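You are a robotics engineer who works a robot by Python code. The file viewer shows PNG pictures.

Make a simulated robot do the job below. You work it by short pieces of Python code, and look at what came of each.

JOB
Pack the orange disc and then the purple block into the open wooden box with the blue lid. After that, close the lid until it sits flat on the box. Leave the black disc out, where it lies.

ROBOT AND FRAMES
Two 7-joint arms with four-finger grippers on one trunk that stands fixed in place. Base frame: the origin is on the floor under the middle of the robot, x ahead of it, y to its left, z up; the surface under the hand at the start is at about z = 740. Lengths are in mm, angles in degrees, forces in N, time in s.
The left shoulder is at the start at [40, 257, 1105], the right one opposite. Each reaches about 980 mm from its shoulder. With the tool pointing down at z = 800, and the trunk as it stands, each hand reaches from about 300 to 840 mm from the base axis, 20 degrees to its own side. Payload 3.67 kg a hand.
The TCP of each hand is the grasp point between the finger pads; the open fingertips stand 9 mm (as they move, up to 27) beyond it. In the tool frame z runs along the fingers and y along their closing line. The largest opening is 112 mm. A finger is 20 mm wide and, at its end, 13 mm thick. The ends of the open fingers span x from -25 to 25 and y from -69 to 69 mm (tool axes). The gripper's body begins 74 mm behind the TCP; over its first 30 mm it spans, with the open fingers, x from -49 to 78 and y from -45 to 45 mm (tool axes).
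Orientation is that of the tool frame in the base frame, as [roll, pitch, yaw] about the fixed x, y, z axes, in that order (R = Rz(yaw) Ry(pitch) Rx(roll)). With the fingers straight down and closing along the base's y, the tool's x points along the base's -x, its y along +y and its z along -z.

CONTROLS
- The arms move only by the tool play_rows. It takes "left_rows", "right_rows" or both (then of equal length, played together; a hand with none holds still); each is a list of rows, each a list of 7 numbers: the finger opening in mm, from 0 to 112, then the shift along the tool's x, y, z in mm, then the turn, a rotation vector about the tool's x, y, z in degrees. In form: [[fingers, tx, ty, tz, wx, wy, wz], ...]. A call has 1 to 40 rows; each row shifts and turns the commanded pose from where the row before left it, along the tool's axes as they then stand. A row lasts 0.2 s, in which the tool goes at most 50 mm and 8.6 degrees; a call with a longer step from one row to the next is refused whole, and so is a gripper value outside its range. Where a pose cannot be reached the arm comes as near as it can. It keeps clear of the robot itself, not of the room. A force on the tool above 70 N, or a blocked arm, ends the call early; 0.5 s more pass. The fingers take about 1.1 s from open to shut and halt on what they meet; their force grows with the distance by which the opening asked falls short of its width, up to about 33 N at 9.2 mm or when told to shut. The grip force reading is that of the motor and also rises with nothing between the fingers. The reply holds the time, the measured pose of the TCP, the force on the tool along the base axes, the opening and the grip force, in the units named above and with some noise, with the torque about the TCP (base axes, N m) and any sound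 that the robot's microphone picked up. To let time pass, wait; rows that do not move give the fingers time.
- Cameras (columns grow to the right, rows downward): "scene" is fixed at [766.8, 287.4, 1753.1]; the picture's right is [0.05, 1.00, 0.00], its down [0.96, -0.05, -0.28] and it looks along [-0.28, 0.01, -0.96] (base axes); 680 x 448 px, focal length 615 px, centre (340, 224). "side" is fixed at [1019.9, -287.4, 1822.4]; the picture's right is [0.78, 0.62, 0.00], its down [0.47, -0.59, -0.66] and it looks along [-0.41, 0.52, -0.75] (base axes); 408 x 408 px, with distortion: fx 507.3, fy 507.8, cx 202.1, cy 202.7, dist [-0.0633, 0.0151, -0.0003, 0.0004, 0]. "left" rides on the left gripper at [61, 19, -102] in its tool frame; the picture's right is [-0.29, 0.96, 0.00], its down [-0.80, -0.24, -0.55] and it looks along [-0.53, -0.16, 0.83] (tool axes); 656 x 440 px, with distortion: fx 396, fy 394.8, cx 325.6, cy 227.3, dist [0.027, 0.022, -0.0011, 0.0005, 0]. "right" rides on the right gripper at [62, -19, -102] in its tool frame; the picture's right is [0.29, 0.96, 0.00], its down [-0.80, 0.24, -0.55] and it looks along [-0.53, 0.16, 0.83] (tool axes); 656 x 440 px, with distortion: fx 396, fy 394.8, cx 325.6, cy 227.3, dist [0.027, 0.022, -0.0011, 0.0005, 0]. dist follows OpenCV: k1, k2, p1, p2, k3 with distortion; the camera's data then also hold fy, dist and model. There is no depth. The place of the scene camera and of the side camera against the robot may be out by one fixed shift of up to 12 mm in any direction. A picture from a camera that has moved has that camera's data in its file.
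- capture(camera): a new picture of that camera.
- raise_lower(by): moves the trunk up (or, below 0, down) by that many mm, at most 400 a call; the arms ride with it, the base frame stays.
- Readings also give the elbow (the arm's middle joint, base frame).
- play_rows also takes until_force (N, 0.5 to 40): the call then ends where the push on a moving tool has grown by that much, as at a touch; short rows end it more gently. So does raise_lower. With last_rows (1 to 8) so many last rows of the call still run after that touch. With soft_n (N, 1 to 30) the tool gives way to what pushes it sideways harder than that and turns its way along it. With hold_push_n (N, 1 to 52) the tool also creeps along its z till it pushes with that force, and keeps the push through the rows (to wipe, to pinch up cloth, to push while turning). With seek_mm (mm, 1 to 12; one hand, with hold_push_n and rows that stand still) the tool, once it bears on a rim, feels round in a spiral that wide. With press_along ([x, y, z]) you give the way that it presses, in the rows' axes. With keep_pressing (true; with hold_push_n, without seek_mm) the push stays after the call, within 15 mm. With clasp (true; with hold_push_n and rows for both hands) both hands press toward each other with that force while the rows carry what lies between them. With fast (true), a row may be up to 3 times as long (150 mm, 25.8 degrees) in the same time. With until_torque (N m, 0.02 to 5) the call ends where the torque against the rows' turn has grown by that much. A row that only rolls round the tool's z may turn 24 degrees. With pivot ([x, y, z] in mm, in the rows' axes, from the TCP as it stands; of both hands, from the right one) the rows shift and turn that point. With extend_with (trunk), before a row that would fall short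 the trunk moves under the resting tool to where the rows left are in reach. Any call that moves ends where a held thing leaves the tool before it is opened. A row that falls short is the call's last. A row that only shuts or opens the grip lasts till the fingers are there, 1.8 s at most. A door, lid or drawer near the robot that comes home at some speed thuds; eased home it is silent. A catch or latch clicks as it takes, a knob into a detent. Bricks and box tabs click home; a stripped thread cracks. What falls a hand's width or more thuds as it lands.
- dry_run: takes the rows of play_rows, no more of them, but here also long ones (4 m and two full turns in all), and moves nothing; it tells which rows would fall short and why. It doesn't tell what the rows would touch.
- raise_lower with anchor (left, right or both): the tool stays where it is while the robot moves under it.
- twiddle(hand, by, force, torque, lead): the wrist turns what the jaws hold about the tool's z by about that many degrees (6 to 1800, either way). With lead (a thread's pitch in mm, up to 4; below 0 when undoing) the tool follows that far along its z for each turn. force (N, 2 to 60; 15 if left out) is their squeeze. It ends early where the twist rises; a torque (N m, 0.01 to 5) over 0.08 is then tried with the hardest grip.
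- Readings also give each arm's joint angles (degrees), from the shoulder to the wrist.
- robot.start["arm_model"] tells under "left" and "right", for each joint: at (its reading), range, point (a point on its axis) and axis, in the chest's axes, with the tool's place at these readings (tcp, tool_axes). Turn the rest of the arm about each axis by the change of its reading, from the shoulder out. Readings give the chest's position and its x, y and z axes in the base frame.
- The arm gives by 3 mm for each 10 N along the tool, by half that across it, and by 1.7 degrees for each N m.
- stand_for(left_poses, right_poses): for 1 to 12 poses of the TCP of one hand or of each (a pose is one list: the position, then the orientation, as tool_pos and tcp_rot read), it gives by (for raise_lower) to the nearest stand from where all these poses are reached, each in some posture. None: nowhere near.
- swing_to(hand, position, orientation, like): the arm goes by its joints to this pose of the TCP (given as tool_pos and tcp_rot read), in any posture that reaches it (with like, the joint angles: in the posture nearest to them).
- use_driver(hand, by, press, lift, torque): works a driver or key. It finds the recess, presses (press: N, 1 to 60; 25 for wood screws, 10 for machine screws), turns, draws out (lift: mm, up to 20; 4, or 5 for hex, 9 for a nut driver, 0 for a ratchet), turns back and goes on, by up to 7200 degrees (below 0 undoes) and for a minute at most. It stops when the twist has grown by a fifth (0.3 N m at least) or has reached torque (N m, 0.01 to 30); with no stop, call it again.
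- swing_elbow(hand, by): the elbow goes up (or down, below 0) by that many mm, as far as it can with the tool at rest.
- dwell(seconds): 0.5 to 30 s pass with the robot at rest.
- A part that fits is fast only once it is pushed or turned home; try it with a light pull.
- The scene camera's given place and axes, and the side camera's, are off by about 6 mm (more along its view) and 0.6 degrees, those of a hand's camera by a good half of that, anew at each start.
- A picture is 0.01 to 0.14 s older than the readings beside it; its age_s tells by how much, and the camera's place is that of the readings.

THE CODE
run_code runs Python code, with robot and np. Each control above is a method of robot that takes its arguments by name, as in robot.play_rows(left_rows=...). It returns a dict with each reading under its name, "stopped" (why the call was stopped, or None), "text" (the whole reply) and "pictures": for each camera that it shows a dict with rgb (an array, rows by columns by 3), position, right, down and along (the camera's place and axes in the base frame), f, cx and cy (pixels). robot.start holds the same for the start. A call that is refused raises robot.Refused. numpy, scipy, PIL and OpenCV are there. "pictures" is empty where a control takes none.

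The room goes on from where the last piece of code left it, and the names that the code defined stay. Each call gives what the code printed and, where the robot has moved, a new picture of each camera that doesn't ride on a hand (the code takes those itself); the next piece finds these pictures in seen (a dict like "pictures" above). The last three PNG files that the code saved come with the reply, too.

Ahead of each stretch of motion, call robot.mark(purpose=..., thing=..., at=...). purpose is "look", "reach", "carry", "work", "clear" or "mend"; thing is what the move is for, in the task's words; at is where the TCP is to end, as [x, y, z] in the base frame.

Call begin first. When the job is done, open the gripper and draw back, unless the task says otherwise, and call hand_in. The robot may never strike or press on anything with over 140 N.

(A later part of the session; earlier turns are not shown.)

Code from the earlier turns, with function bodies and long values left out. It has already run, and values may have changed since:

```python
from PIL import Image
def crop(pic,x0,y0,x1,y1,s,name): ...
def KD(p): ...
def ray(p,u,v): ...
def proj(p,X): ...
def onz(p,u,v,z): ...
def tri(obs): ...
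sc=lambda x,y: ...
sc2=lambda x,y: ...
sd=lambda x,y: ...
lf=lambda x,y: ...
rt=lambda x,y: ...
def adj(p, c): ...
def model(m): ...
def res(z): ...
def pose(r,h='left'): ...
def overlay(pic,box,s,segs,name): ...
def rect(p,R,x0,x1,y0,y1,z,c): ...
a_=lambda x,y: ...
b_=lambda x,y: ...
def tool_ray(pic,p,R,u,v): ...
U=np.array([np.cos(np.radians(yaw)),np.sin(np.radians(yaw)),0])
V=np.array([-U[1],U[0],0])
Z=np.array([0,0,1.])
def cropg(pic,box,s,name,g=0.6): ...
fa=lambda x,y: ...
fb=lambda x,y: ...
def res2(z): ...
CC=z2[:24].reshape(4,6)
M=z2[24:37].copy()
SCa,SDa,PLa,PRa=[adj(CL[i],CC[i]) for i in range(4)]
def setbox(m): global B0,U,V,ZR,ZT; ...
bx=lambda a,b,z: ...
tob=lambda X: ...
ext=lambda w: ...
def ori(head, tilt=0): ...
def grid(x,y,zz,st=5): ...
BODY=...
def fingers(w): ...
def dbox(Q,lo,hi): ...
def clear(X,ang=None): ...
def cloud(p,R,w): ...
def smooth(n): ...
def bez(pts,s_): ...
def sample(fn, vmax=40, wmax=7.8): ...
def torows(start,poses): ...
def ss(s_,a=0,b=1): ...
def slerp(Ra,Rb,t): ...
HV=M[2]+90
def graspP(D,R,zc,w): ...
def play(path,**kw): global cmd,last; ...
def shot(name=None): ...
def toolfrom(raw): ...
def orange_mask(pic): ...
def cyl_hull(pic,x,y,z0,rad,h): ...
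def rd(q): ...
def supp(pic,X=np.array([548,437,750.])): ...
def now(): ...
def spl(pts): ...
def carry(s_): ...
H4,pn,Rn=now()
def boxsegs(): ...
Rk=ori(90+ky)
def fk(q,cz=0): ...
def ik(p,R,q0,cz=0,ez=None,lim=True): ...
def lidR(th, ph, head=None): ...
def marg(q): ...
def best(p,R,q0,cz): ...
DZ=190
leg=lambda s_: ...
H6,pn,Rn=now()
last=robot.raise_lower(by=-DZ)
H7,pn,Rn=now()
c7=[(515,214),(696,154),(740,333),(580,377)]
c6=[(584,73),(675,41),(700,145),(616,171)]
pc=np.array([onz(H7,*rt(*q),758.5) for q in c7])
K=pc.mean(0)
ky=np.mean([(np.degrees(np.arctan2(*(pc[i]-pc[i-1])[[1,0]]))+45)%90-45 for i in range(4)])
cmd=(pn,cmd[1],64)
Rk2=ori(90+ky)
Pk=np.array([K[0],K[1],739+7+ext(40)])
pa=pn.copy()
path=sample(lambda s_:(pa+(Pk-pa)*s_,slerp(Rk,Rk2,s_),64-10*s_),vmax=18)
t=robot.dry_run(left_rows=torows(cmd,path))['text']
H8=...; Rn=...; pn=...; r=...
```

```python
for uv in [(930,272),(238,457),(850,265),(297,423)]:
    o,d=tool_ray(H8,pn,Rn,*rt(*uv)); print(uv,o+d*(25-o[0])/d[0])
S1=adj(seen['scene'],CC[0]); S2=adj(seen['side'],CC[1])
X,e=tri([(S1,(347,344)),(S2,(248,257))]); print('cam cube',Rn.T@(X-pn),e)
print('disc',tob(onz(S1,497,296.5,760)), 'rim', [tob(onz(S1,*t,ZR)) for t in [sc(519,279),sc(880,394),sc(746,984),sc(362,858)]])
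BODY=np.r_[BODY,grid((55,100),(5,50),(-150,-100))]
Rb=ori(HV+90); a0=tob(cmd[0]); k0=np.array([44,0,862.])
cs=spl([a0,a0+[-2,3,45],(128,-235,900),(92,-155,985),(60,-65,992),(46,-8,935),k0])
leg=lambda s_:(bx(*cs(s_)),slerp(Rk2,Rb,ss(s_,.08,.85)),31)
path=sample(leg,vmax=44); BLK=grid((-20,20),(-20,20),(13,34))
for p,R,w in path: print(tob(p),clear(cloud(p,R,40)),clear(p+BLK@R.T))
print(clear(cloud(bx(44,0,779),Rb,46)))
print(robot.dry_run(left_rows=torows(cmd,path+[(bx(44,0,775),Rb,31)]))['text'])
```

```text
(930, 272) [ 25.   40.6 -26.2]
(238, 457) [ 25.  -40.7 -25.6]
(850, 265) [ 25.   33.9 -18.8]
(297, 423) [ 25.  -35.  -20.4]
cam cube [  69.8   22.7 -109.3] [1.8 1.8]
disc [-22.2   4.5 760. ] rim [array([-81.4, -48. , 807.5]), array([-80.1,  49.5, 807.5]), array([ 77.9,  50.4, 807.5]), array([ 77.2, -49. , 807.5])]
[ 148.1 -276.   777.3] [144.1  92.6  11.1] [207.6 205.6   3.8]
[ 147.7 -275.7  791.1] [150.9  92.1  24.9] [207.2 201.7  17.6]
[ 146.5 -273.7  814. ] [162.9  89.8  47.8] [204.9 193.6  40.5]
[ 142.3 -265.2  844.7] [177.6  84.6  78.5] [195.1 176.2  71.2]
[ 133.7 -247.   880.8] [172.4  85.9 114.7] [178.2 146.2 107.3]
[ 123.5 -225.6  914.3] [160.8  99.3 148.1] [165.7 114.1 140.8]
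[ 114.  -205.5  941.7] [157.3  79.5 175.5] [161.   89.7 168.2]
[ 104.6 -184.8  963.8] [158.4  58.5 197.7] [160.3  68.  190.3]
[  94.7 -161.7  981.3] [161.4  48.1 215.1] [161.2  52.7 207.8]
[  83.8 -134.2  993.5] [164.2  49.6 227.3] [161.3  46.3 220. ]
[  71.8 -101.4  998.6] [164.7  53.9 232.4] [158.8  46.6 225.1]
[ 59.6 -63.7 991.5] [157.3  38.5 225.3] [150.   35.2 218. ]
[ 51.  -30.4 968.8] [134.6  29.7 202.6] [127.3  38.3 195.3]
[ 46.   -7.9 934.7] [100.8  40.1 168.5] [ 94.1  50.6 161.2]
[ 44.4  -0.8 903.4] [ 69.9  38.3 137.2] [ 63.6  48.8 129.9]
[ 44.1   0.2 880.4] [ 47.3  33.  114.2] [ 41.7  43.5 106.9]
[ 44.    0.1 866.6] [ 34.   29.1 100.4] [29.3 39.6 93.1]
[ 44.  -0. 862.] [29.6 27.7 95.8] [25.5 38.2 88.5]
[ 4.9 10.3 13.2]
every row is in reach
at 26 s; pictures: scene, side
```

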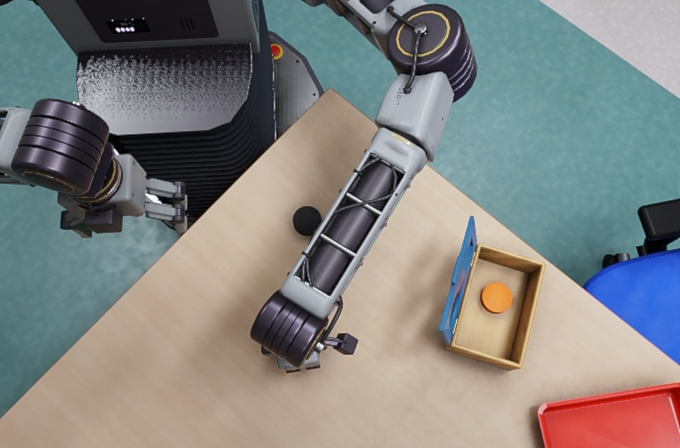

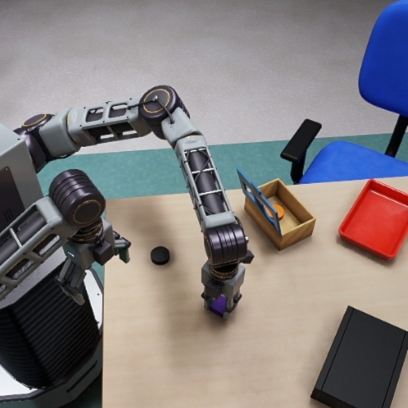

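```python
k0=np.array([41,0,858.])
cs=spl([a0,a0+[-2,3,45],(127,-235,900),(90,-155,985),(57,-65,992),(43,-8,935),k0])
path=sample(leg,vmax=44)
robot.mark(purpose='carry',thing='purple block',at=list(map(float,bx(41,0,779))))
r=play(path+[path[-1]]); print(r['left_elbow'])
H9,pn,Rn=now(); print(tob(pn)); overlay(H9,(0,0,656,440),2,boxsegs(),'a.png')
```

```text
stopped None | pos [668.5 525.6 857. ] box [ 40.4   1.3 857. ] err [-0.1  1.5 -1. ] [-0.3 -0.2  0.1] F [0.8, 0.3, 0.0] w 39.8 29.5 J [-56.4, 132.9, 53.0, 53.6, 114.4, -94.3, -20.9]
[266.3, 495.8, 1039.8]
[ 40.    1.6 856.7]
at 30 s; pictures: scene, side, a.png
```

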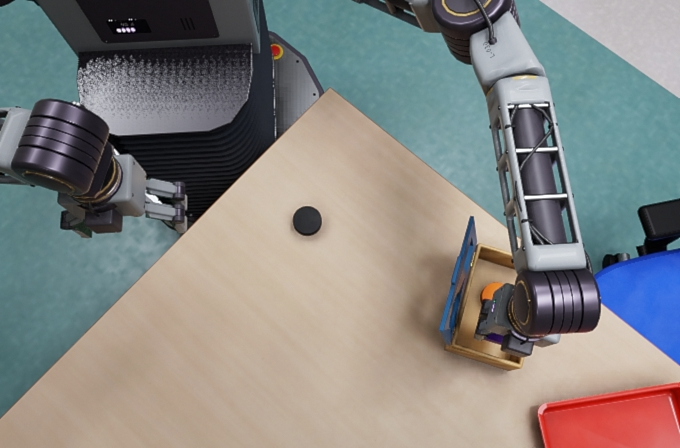

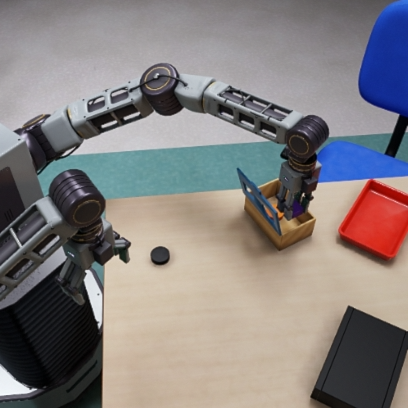

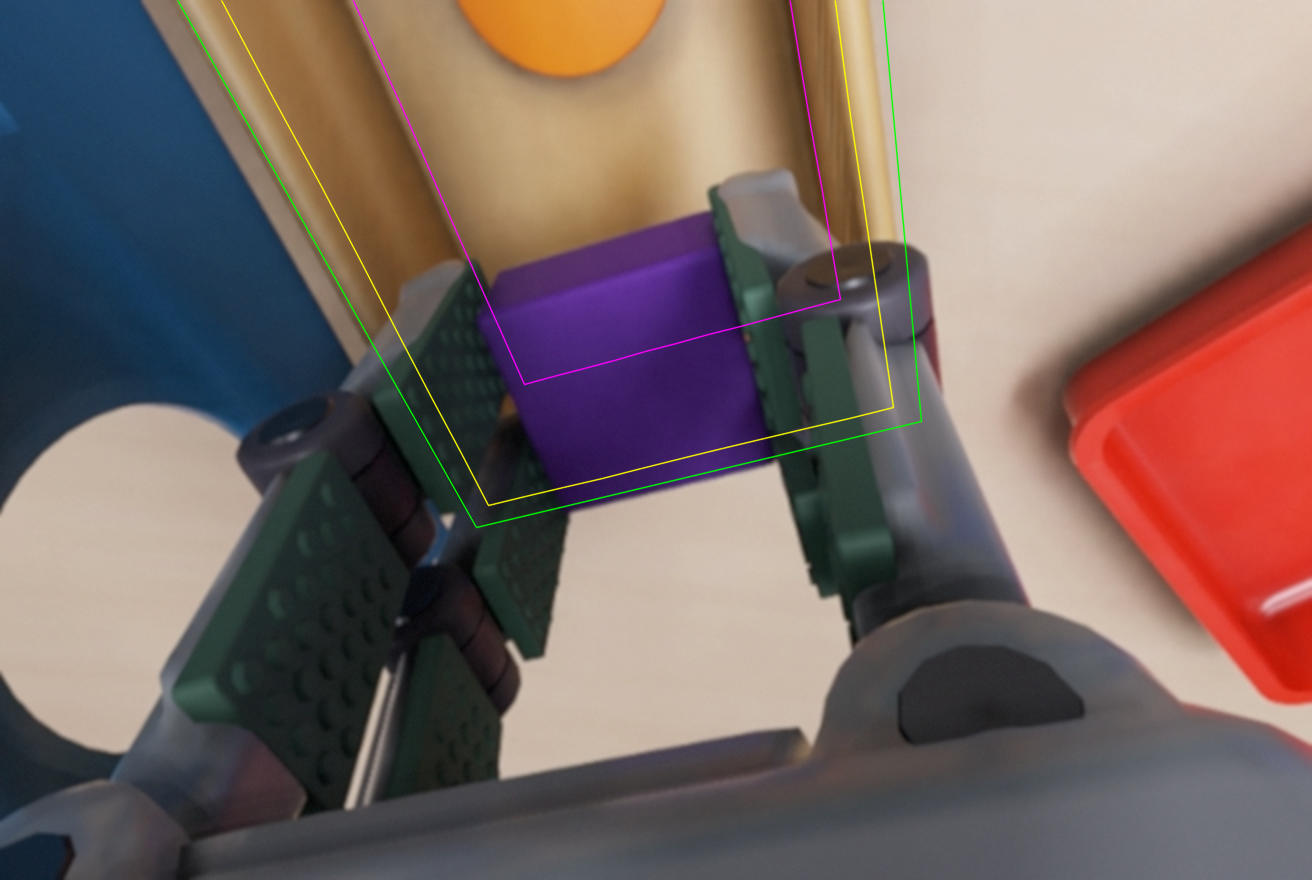

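```python
print(tob(onz(H9,*rt(570,77),760)))
pa=(pn+pose(r)[0])/2; cmd=(pa,Rb,31); Pset=bx(41,-0.5,779)
path=sample(lambda s_:(bez([pa,Pset+50*Z,Pset+6*Z],s_),Rb,31),vmax=22)
r=play(path)
if r['stopped'] is None and np.linalg.norm(r['left_wrist_force'])<4:
    r=play([(Pset+h_*Z,Rb,31) for h_ in (3,1,-.5,-2,-3.5,-5)],until_force=3)
H10,pn,Rn=now(); print(tob(pn)); overlay(H10,(0,0,656,440),2,boxsegs(),'a.png')
```

```text
[  0.9  -3.8 760. ]
stopped None | pos [669.2 524.3 784.4] box [ 41.5   0.4 784.4] err [ 0.8  0.6 -0.6] [-0.4 -0.2  0.1] F [-0.5, 0.7, -1.1] w 39.8 29.9 J [-59.1, 130.6, 49.2, 59.2, 115.2, -86.4, -19.0]
stopped stopped in row 6 (left hand): the force on the tool changed by as much as was asked; the commanded pose now lies on the row's line, as far along as the tool got | pos [669.6 521.8 778.3] box [ 42.8  -1.8 778.3] err [ 1.2 -1.9  4.3] [-0.3 -0.1  0.1] F [-0.2, 0.2, 1.1] w 39.8 29.5 J [-59.6, 130.6, 49.1, 59.4, 115.2, -85.8, -18.9]
[ 42.2  -0.1 778.4]
at 33 s; pictures: scene, side, a.png
```

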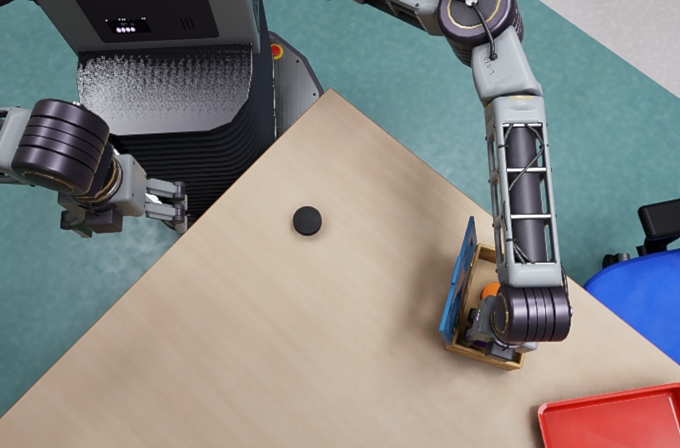

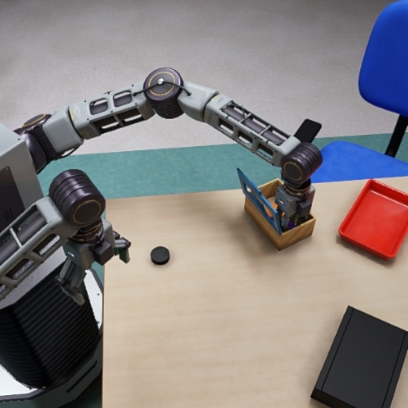

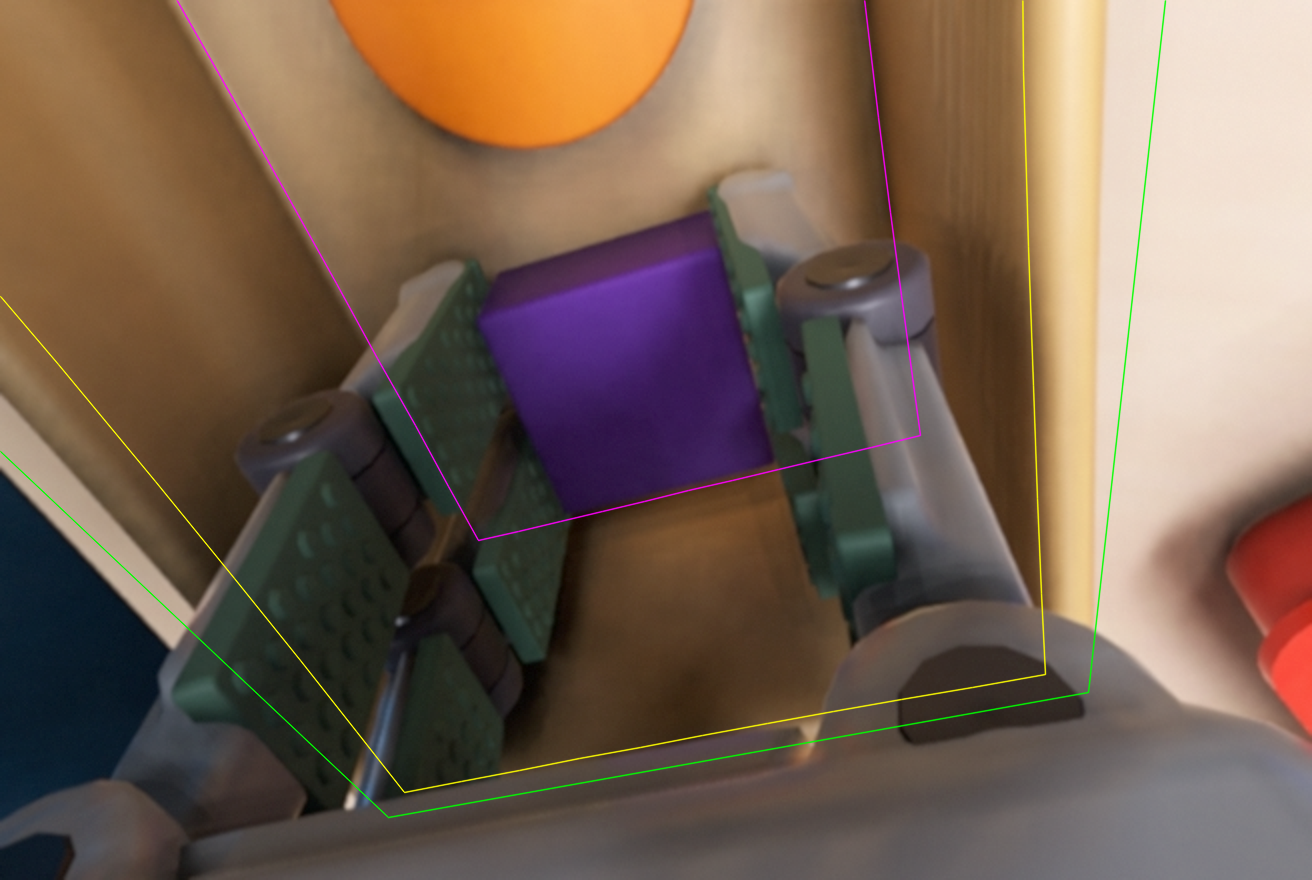

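```python
cmd=((pn+pose(r)[0])/2,Rb,31)
robot.mark(purpose='clear',thing='purple block',at=list(map(float,bx(41,0,870))))
r=play([(cmd[0],Rb,46)])
for n,o in {'hinge far end':[(H4,rt(1063,399)),(SCa,sc(352,801)),(PLa,lf(433,780))],'hinge near knuckle':[(H4,rt(623,507)),(SCa,sc(459,396)),(PLa,lf(483,375))],
 'lid far bottom':[(H4,rt(1144,386)),(SCa,sc(328,872)),(SDa,sd(607,645))],
 'lid near':[(SCa,sc(461,96)),(SDa,sd(260,107)),(PLa,lf(346,454))],'lid far':[(SCa,sc(274,781)),(SDa,sd(572,460)),(PLa,lf(285,1158))],
 'tab near':[(SCa,sc(388,342)),(SDa,sd(368,220)),(PLa,lf(302,808))],'tab far':[(SCa,sc(349,493)),(SDa,sd(440,295)),(PLa,lf(287,967))]}.items():
    X,e=tri(o); print(n,tob(X),e)
zt=tri([(SCa,sc(461,96)),(SDa,sd(260,107)),(PLa,lf(346,454))])[0][2]
print([tob(onz(PLa,*lf(*q),zt)) for q in [(331,452),(363,456),(494,198),(478,198)][:2]])
print(ZR,M)
```

```text
stopped None | pos [669.8 521.7 778. ] box [ 43.   -1.8 778. ] err [ 0.2 -1.  -0.3] [-0.4 -0.1  0.1] F [0.6, 0.4, -0.3] w 46.0 0.0 J [-59.7, 130.7, 49.1, 59.3, 115.3, -85.8, -19.0]
hinge far end [ 65.9 -55.5 813. ] [1.  0.9 0.1]
hinge near knuckle [-44.9 -56.1 810.3] [1.7 0.5 1.3]
lid far bottom [ 84.4 -58.4 811.4] [1.  1.7 1.8]
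lid near [-86.8 -87.7 914.8] [0.3 0.4 0.1]
lid far [ 82.9 -87.9 915.6] [0.4 0.4 0.1]
tab near [-20.7 -90.7 924.8] [0.2 0.4 0.2]
tab far [ 16.8 -90.5 926.3] [0.3 0.2 0.4]
[array([-87.1, -90.2, 914.8]), array([-86.8, -85. , 914.8])]
807.5 [630.4 538.9 -21.1 169.3 108.9  68.  739.5 105.9 113.9  10.8  37.9  -3.1
  -0. ]
at 34 s; pictures: scene, side
```

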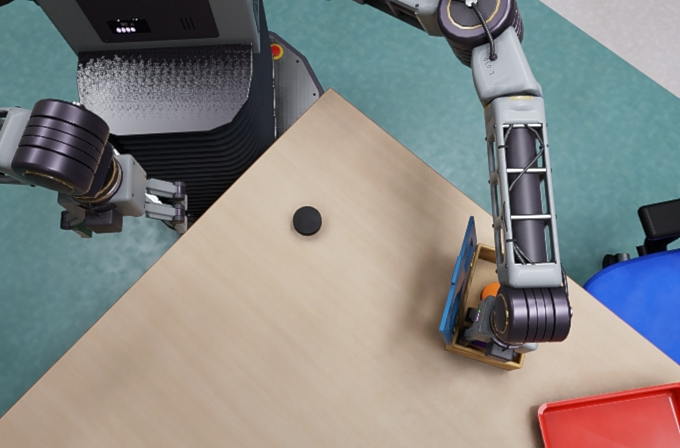

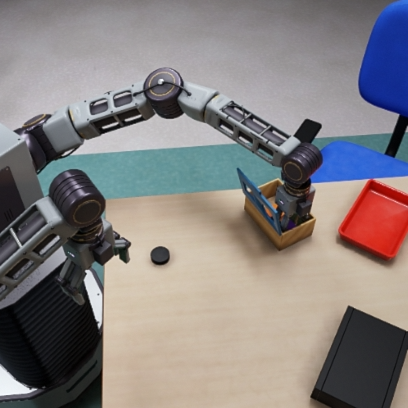

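```python
HB,HZ,RT,TH=-57.8,808.,123.2,6.
def lidpt(al,r_,n_=0,a=0):
    c,s_=np.cos(np.radians(al)),np.sin(np.radians(al)); return bx(a,HB+r_*c-n_*s_,HZ+r_*s_+n_*c)
def lidclear(X,al):
    Q=tob(X); c,s_=np.cos(np.radians(al)),np.sin(np.radians(al)); db=Q[:,1]-HB; dz=Q[:,2]-HZ
    Ql=np.c_[Q[:,0],db*c+dz*s_,-db*s_+dz*c]
    return min(dbox(Ql,(-85,3.4,0),(85,RT-10.9,TH)).min(),dbox(Ql,(-19,3.4,0),(19,RT,TH)).min())
PH=20; THE=30
def cage(al,w,D_,gap=0.,th=None):
    th=-15+(THE+15)*(105-al)/105 if th is None else th
    R=lidR(th,PH); e=-V*np.sin(np.radians(th))-Z*np.cos(np.radians(th))
    tip=lidpt(al,RT,0,-11)+D_*e+gap*R[:,1]
    return tip-R@np.array([25,w/2,ext(w)]),R,w
def chk(q,al):
    p,R,w=q; f=fingers(w); return np.array([lidclear(p+f[1]@R.T,al),lidclear(p+f[-1]@R.T,al),lidclear(p+BODY@R.T,al),clear(cloud(p,R,w),90)[0]])
Qs=cage(105,22,14,8); Qa=cage(105,22,-20,8); print(tob(Qs[0]),chk(Qs,105),tob(Qa[0]))
a0=tob(cmd[0]); k0=tob(Qa[0])
cs=spl([a0,a0+[0,0.5,45],a0+[-2,1,95],(28,-12,935),(10,-48,985),k0+[0,12,14],k0])
def leg(s_): return bx(*cs(s_)),slerp(Rb,Qa[1],ss(s_,.35,1)),(46 if s_<.3 else 22)
path=sample(leg,vmax=36)
for q in path: print(tob(q[0]),q[2],chk(q,105))
arc=[Qs]+[cage(al,22 if al>40 else 29 if al>20 else 38,10+4*min(1,al/40)) for al in range(95,-1,-5)]
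print(robot.dry_run(left_rows=torows(cmd,path[::2]+arc+[(arc[-1][0]+10*V-3*Z,arc[-1][1],38),(arc[-1][0]+10*V-40*U+90*Z,arc[-1][1],38)]))['text'])
for q,al in zip(arc[1:],range(95,-1,-5)): print(al,tob(q[0]),q[2],chk(q,al))
```

```text
[  3.3 -97.7 945.4] [  8.    8.   85.1 110.7] [   3.3 -106.5  978.2]
[ 42.5  -1.  784.8] 46 [80.9 13.8 24.6  4. ]
[ 42.5  -0.8 804.1] 46 [80.9 16.9 29.7 11.6]
[ 42.3  -0.1 836.4] 46 [81.6 22.6 38.8 12.1]
[ 40.6   0.1 871.8] 22 [76.1 42.3 48.6 39.7]
[ 35.3  -4.2 906.5] 22 [81.3 47.4 65.4 74.3]
[ 26.6 -13.7 939.5] 22 [ 82.1  47.7  84.5 102.3]
[ 16.3 -30.1 969.1] 22 [ 75.8  41.1 102.8 127.5]
[  8.  -57.1 990. ] 22 [ 60.2  30.6 120.2 147. ]
[  3.7 -88.  995.2] 22 [ 43.6  32.1 129.3 156.6]
[   3.2 -102.9  983.5] 22 [ 27.4  24.4 121.4 149.1]
[   3.3 -106.5  978.2] 22 [ 21.5  21.5 117.3 144.6]
left hand would fall short: row 28, 29 (row 28: joint 1, 5 at its end (1 is at the shoulder); short by 10.0 mm and 0.0 degrees; the last pose is in reach with the trunk moved by 50.0 mm; with extend_with the robot looks for a place from which the rows are in reach)
95 [  3.3 -83.  948.2] 22 [  0.   14.5  84.5 110.1]
90 [  3.3 -71.6 949.2] 22 [  0.   13.7  84.2 109. ]
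85 [  3.3 -60.2 949.2] 22 [  0.   12.8  83.9 107.6]
80 [  3.3 -48.9 948.3] 22 [  0.   11.9  83.7 106.2]
75 [  3.3 -37.6 946.4] 22 [  0.   10.9  83.4 104.4]
70 [  3.3 -26.7 943.6] 22 [  0.    9.9  83.1 102.3]
65 [  3.3 -16.  939.9] 22 [ 0.   8.8 82.8 99.8]
60 [  3.3  -5.7 935.3] 22 [ 0.   7.7 82.6 97.3]
55 [  3.3   4.2 929.9] 22 [ 0.   6.6 82.3 89.5]
50 [  3.3  13.5 923.6] 22 [ 0.   5.5 82.1 80.9]
45 [  3.3  22.2 916.7] 22 [ 0.   4.3 81.9 72.1]
40 [  3.3  26.9 909.8] 29 [ 0.1  8.7 81.7 63.2]
35 [  3.3  34.4 902.1] 29 [ 0.1  7.5 82.  54.8]
30 [  3.3  41.2 893.9] 29 [ 0.1  6.4 82.  45.9]
25 [  3.3  47.2 885.1] 29 [ 0.   5.3 81.9 37.3]
20 [  3.3  48.2 877.3] 38 [ 0.  10.1 81.6 29. ]
15 [  3.3  52.7 867.8] 38 [ 0.   8.7 81.4 20.9]
10 [  3.3  56.3 858.1] 38 [ 0.   7.3 81.3 12.7]
5 [  3.3  59.  848.1] 38 [ 0.1  5.8 81.2  5.9]
0 [  3.3  60.8 838. ] 38 [ 0.1  4.3 81.1  6. ]
at 34 s; pictures: scene, side
```

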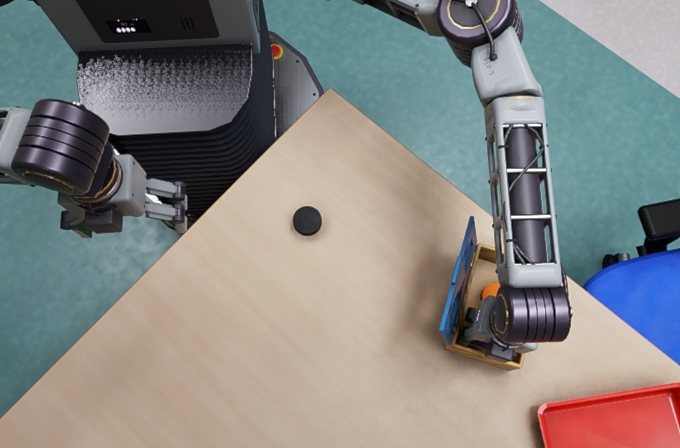

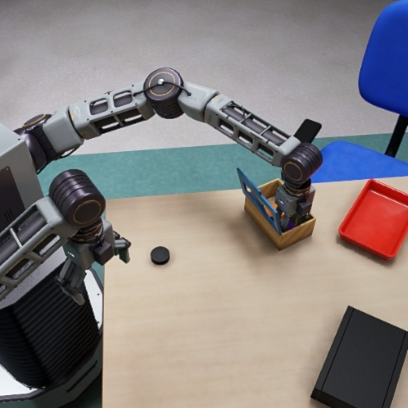

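```python
def mkleg():
    global Qs,Qa,cs
    Qs=cage(105,22,14,8); Qa=cage(105,22,-20,8); k0=tob(Qa[0])
    cs=spl([a0,a0+[0,0.5,45],a0+[-2,1,95],(27,-12,935),(k0[0]+8,-48,985),k0+[0,12,14],k0])
    return sample(leg,vmax=36)
for PH,THE in [(30,30),(30,27),(25,27),(35,30),(35,34),(40,35)]:
    path=mkleg(); arc=[Qs]+[cage(al,22 if al>40 else 29 if al>20 else 38,10+4*min(1,al/40)) for al in range(90,-1,-10)]
    pe,Re,_=arc[-1]; rows=torows(cmd,path+arc+[(pe+k*V-3*Z,Re,38) for k in (5,10,15,20,25,30,35,40)])
    print(PH,THE,len(path+arc),robot.dry_run(left_rows=rows)['text'][:150], best(pe+8*V,Re,np.array(last['left_joint angles']),0)[:2])
```

```text
30 30 23 left hand would fall short: row 30, 31 (row 30: joint 1, 5 at its end (1 is at the shoulder); short by 5.0 mm and 0.0 degrees; the last pose is in rea (array([-62.8, 121.7,  50. ,  38.5, 152.7, -88.4, -37.6]), np.float64(0.011409085545829653))
30 27 23 every row is in reach (array([-58.7, 120.4,  46.3,  43.4, 151.2, -84.8, -37.5]), np.float64(0.008471816869136412))
25 27 22 left hand would fall short: row 29, 30 (row 29: joint 1, 5 at its end (1 is at the shoulder); short by 7.0 mm and 0.0 degrees; the last pose is in rea (array([-63. , 125.6,  47.6,  35.1, 151.1, -91.2, -38.8]), np.float64(0.011887095523855097))
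35 30 23 every row is in reach (array([-58.8, 116.7,  48.5,  46.2, 152.9, -82.1, -36.6]), np.float64(0.008968048438335355))
35 34 23 left hand would fall short: row 30, 31 (row 30: joint 1, 5 at its end (1 is at the shoulder); short by 6.0 mm and 0.0 degrees; another posture of the  (array([-63.9, 118.4,  53. ,  40.4, 155.3, -86.4, -36.5]), np.float64(0.012380860762926622))
40 35 24 every row is in reach (array([-61.2, 113.9,  52. ,  46.8, 156.6, -80.9, -35.7]), np.float64(0.011331362813521893))
at 34 s; pictures: scene, side
```

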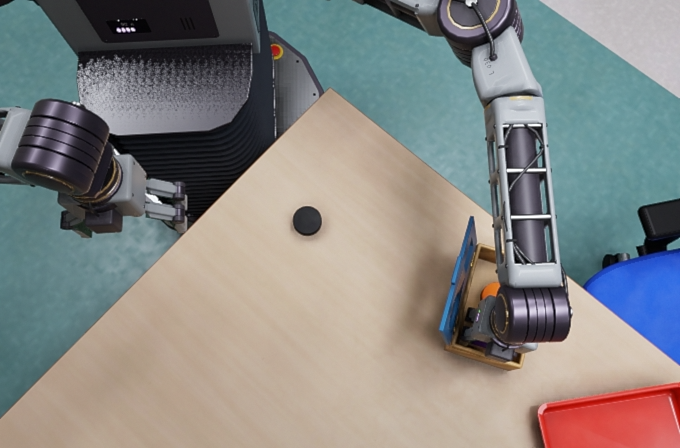

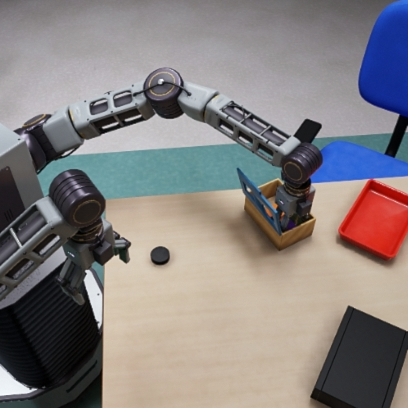

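```python
PH,THE=32,30
path=mkleg(); print(np.min([chk(q,105) for q in path[3:]],0))
robot.mark(purpose='reach',thing='blue lid',at=list(map(float,Qs[0])))
r=play(path+[path[-1]]); print(r['left_elbow'])
H11,pn,Rn=now(); print(tob(pn))
def lidsegs(al):
    sg=[]
    for n_,c in ((0,(255,255,0)),(TH,(255,0,0))):
        o=[(-84.6,3.4),(-84.6,RT-10.9),(-19,RT-10.9),(-19,RT),(19,RT),(19,RT-10.9),(84.6,RT-10.9),(84.6,3.4)]
        for (a1,r1),(a2,r2) in zip(o,o[1:]):
            A,B=lidpt(al,r1,n_,a1),lidpt(al,r2,n_,a2)
            for t in np.arange(0,1,.2): sg.append((A+(B-A)*t,A+(B-A)*(t+.2),c))
    return sg
overlay(H11,(0,0,656,440),2,lidsegs(105),'a.png')
```

```text
[21.5 21.5 46.5 33.3]
stopped None | pos [588.2 440.1 979.9] box [  -3.8 -107.3  979.9] err [ 0.2 -0.3 -0.5] [-0.2  0.1  0.1] F [0.2, 0.7, 0.3] w 22.4 0.0 J [-24.8, 107.5, 50.7, 103.1, 95.6, -78.4, 1.4]
[112.4, 582.2, 1022.2]
[  -5.7 -105.3  979.8]
at 37 s; pictures: scene, side, a.png
```

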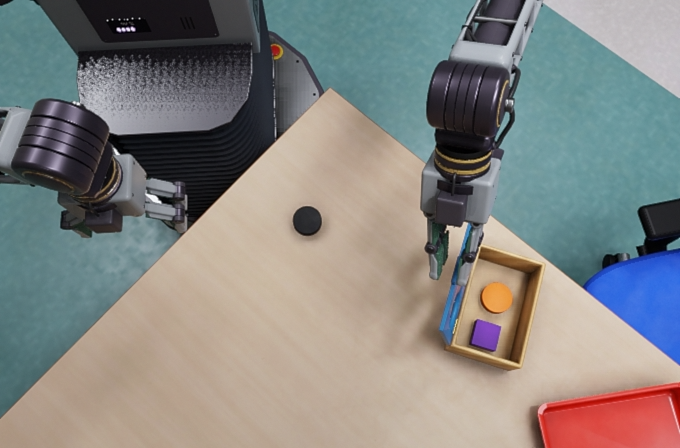

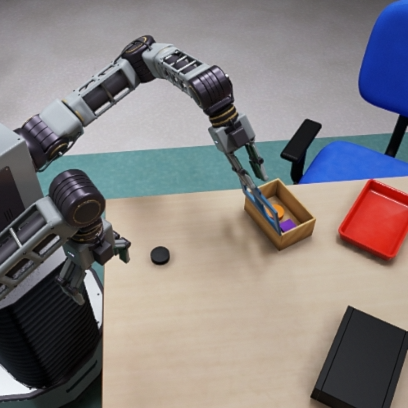

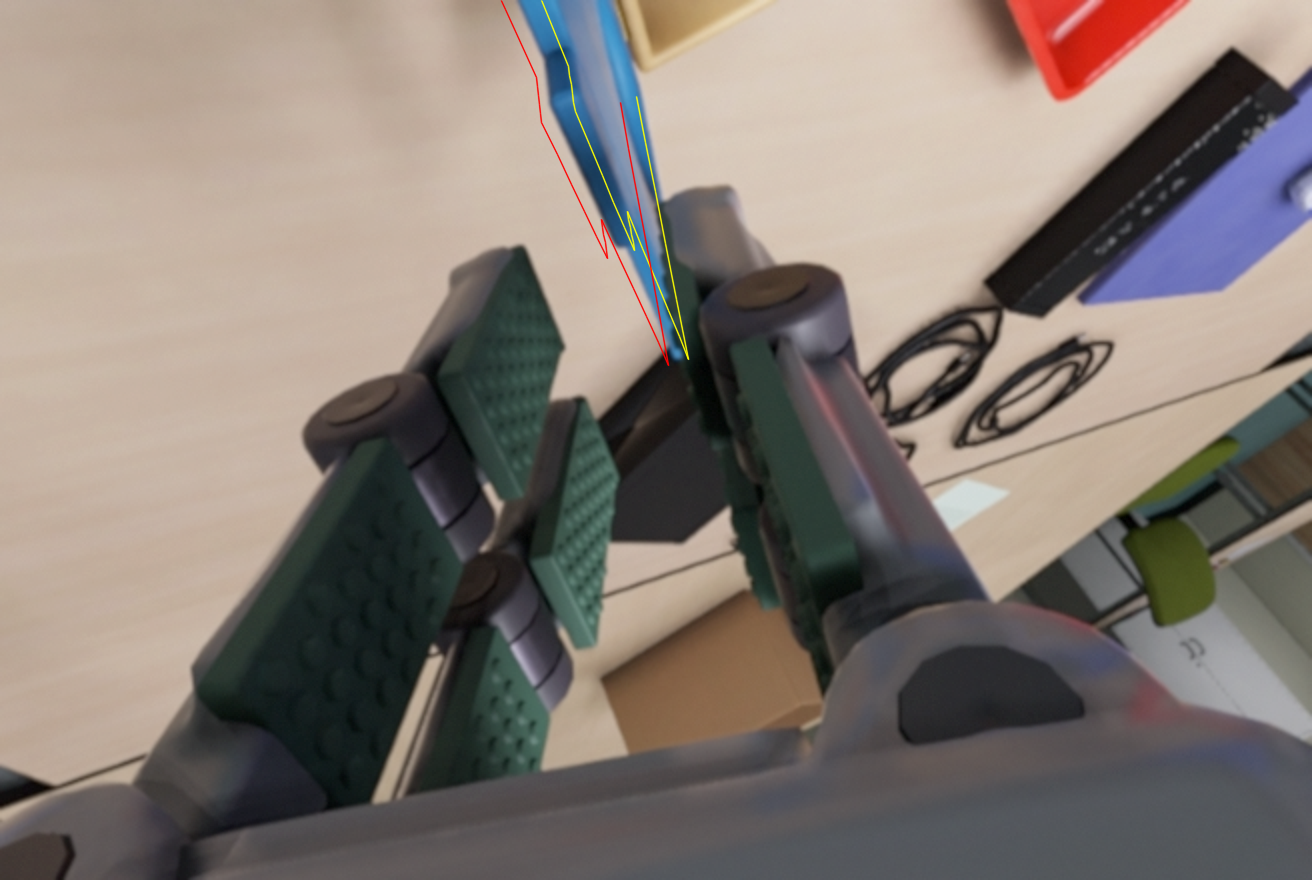

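```python
pa=cmd[0].copy()
down=sample(lambda s_:(pa+(Qs[0]-pa)*s_,Qs[1],22),vmax=14)
r=play(down)
H12,pn,Rn=now(); overlay(H12,(0,0,656,440),2,lidsegs(105),'a.png')
if r['stopped'] is None and np.linalg.norm(r['left_wrist_force'])<3:
    robot.mark(purpose='work',thing='blue lid',at=list(map(float,cage(0,38,10)[0])))
    def arc1(s_):
        al=105-45*s_; return cage(al,22,14,8*(1-ss(al,105,85)))
    path=sample(arc1,vmax=12); print(len(path))
    r=play(path+[path[-1]]); print(r['text'][:260])
    H13,pn,Rn=now(); overlay(H13,(0,0,656,440),2,lidsegs(60),'b.png')
    overlay(adj(robot.capture(camera='side')['pictures']['side'],CC[1]),(205,135,335,265),8,lidsegs(60),'c.png')
```

```text
stopped None | pos [589.4 448.3 946.1] box [ -5.6 -99.3 946.1] err [-1.8 -0.4 -1.5] [-0.3  0.1 -0.1] F [0.0, 0.6, 0.0] w 22.4 0.1 J [-25.6, 104.7, 48.6, 105.3, 93.0, -76.1, 1.5]
11
stopped None | pos [624.3 534.9 936.4] box [ -4.2  -5.9 936.4] err [-0.3 -0.3 -1.1] [-0.3  0.1 -0.2] F [-0.1, 0.1, -0.4] w 22.4 0.1 J [-34.7, 108.0, 50.6, 79.6, 115.7, -76.7, -15.8]
time_s: 40.9
left_tool_pos: [624.3, 534.9, 936.4]
left_tcp_rot: [-174.6, 31.9, 161.6]
left_wrist_force: [-0.1, 0.1, -0.4]
left_torque: [-0.02, -0.02, -0.04]
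left_gripper_width: 22.4
left_finger_force: 0.1
left_joint angles: [-34.7, 108.0, 50.6, 79.6, 115.7, -7
at 41 s; pictures: scene, side, a.png, b.png, c.png
```

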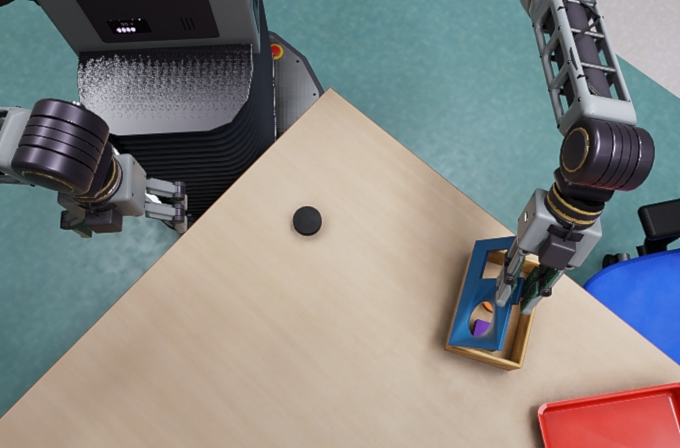

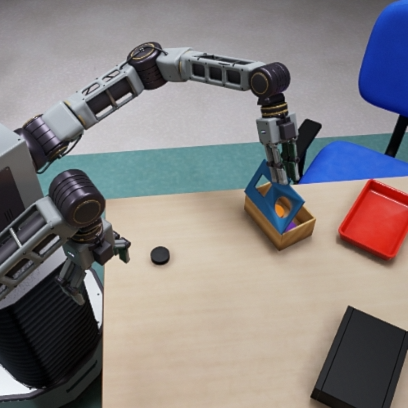

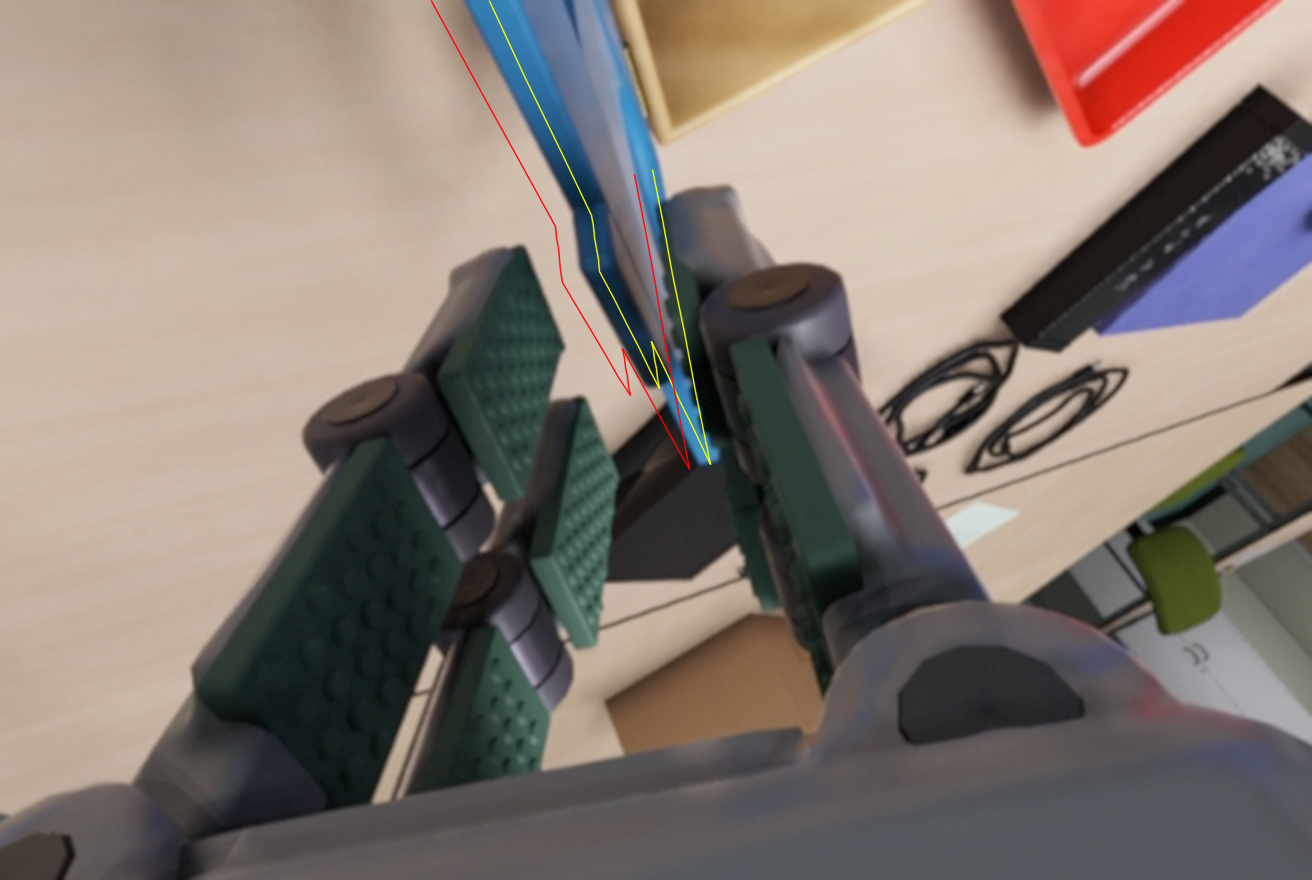

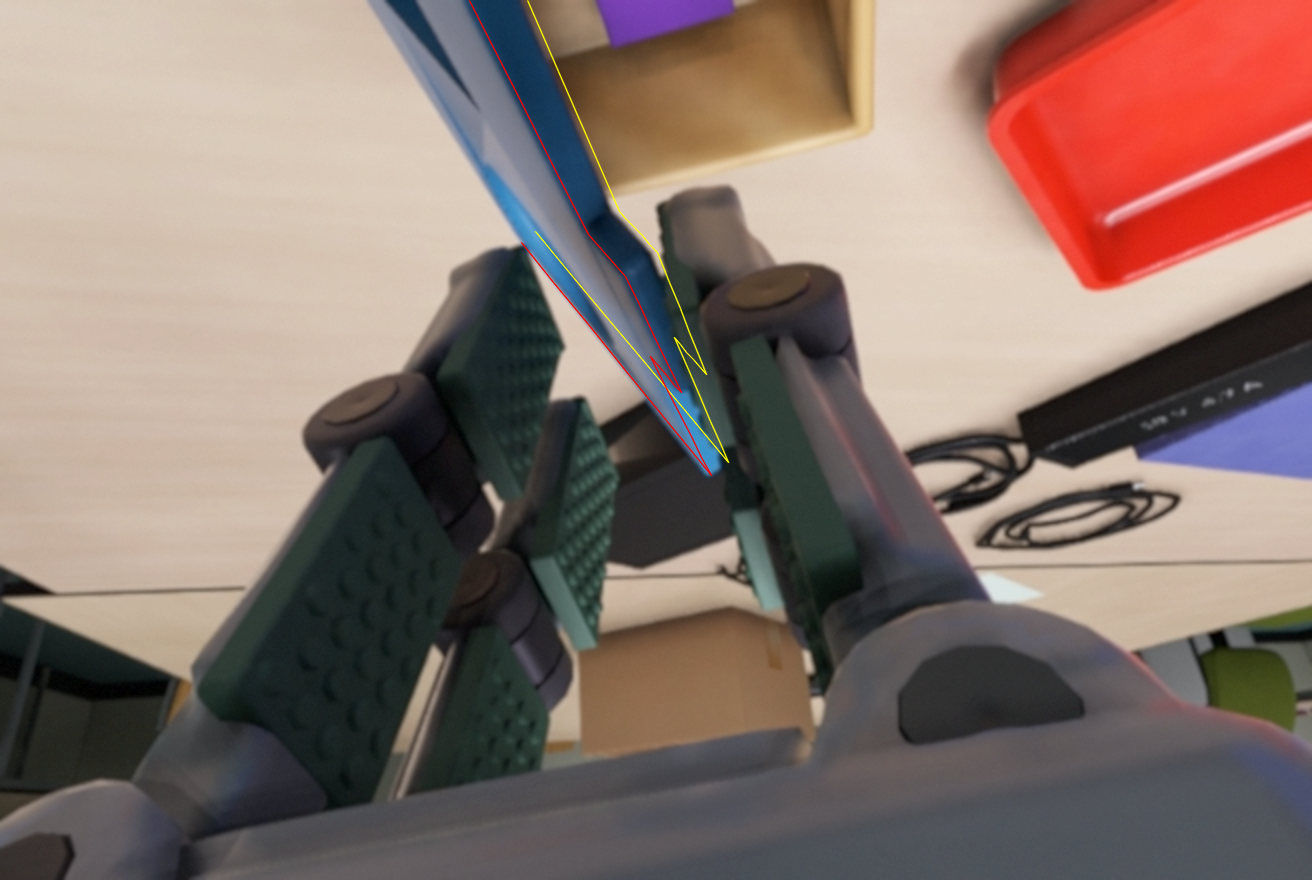

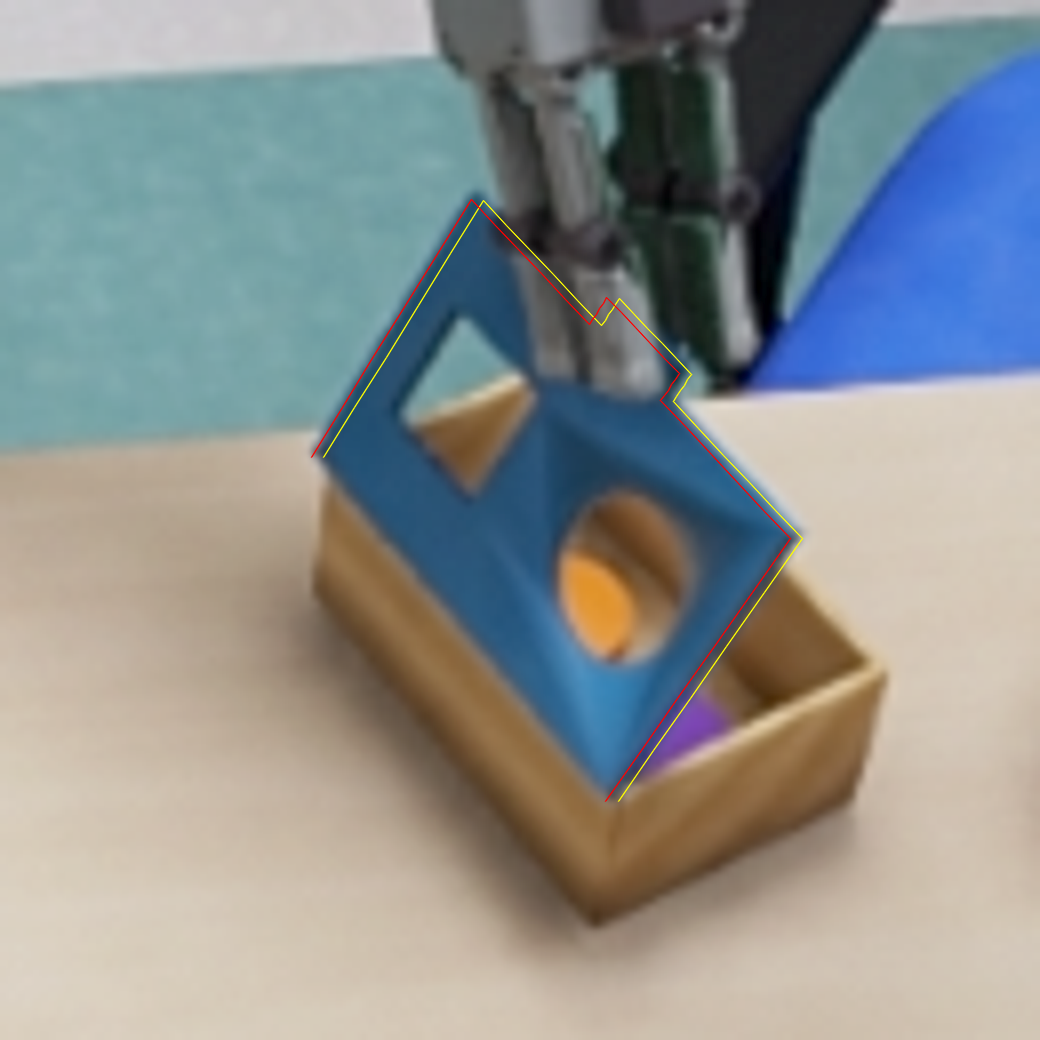

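```python
n=20; als=60*(1-smooth(n)); path=[]
for i,al in enumerate(als):
    w=min(42,22+4*max(0,i-1))
    path.append(cage(al,w,11+3*min(1,al/45)))
pe,Re,we=path[-1]
tail=[(pe+k*V-h_*Z,Re,we) for k,h_ in ((1.5,.8),(3.5,1.2),(6.5,1.2),(10,1),(13,0))]
for q,al in zip(path+tail,list(als)+[0]*5): print(round(al,1),tob(q[0]),q[2],chk(q,al))
t=robot.dry_run(left_rows=torows(cmd,path+tail))['text']; print(t)
if 'every' in t:
    r=play(path+tail); print(r['text'])
    H14,pn,Rn=now(); overlay(H14,(0,0,656,440),2,lidsegs(0),'b.png')
    overlay(adj(robot.capture(camera='side')['pictures']['side'],CC[1]),(215,145,345,265),8,[],'c.png')
```

```text
59.6 [ -4.1  -4.7 937.1] 22 [ 0.   7.7 70.  97.1]
58.4 [ -4.1  -2.3 935.9] 22 [ 0.   7.4 69.9 95.3]
56.4 [ -4.1  -0.3 934. ] 26 [ 0.  10.5 69.9 91.9]
53.6 [ -4.1   3.1 931. ] 30 [ 0.  13.3 69.6 87.1]
50.0 [ -4.1   7.9 926.7] 34 [ 0.  15.7 69.2 80.9]
46.0 [ -4.   13.  921.6] 38 [ 0.  17.8 68.7 73.8]
42.0 [ -3.9  17.8 916.3] 42 [ 0.1 19.9 68.2 66.9]
38.0 [ -3.9  24.2 910.4] 42 [ 0.  18.6 68.1 60.1]
34.0 [ -3.9  30.1 904.2] 42 [ 0.  17.3 67.9 53.1]
30.0 [ -3.9  35.5 897.6] 42 [ 0.  15.9 67.7 45.9]
26.0 [ -3.9  40.5 890.6] 42 [ 0.1 14.6 67.6 38.8]
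22.0 [ -3.9  45.  883.4] 42 [ 0.1 13.2 67.4 31.9]
18.0 [ -3.9  48.9 875.9] 42 [ 0.1 11.9 67.2 25.4]
14.0 [ -3.9  52.3 868.1] 42 [ 0.  10.5 67.  18.7]
10.0 [ -3.9  55.1 860.2] 42 [ 0.1  9.  66.8 12.1]
6.4 [ -3.9  57.1 853. ] 42 [ 0.1  7.8 66.6  6.4]
3.6 [ -3.9  58.4 847.3] 42 [ 0.   6.8 66.5  5.4]
1.6 [ -3.9  59.1 843.2] 42 [ 0.1  6.  66.4  5.5]
0.4 [ -3.9  59.5 840.8] 42 [ 0.1  5.6 66.3  5.5]
0.0 [ -3.9  59.6 840. ] 42 [ 0.1  5.5 66.3  5.5]
0 [ -3.9  61.1 839.2] 42 [ 1.7  4.7 66.3  7. ]
0 [ -3.9  63.1 838.8] 42 [ 3.6  4.3 66.9  9. ]
0 [ -3.9  66.1 838.8] 42 [ 6.2  4.3 68.2 12. ]
0 [ -3.9  69.6 839. ] 42 [ 9.2  4.5 69.9 15.5]
0 [ -3.9  72.6 840. ] 42 [11.3  5.5 72.  17.2]
every row is in reach
stopped None | pos [651.8 606.8 840.1] box [ -4.5  71.1 840.1] err [-1.1 -1.2  0.1] [-0.1 -0.2 -0.1] F [0.1, 0.3, -0.3] w 42.1 0.1 J [-61.5, 118.0, 53.6, 43.6, 149.1, -85.8, -35.7]
time_s: 46.4
left_tool_pos: [651.8, 606.8, 840.1]
left_tcp_rot: [-145.7, 27.5, 176.2]
left_wrist_force: [0.1, 0.3, -0.3]
left_torque: [0.02, -0.02, -0.01]
left_gripper_width: 42.1
left_finger_force: 0.1
left_joint angles: [-61.5, 118.0, 53.6, 43.6, 149.1, -85.8, -35.7]
left_elbow: [214.5, 556.6, 984.7]
right_tool_pos: [507.0, 26.6, 972.2]
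right_tcp_rot: [-180.0, -0.1, -180.0]
right_wrist_force: [-0.4, -0.7, -0.1]
right_torque: [0.0, 0.01, -0.05]
right_gripper_width: 112.1
right_finger_force: 0.2
right_joint angles: [105.9, 13.7, -69.5, 81.8, -76.9, 115.6, -106.1]
right_elbow: [374.8, -310.0, 1017.1]
left joints allow a turn about the tool's z of: [130.0, -210.0]
trunk travel left (down, up): [-33.0, 481.0]
chest position: [3.5, 2.1, 910.2]
chest axes: [[1.0, 0.0, -0.0048], [0.0, 1.0, -0.0025], [0.0048, 0.0025, 1.0]]
heard: thud
at 46 s; pictures: scene, side, b.png, c.png
```

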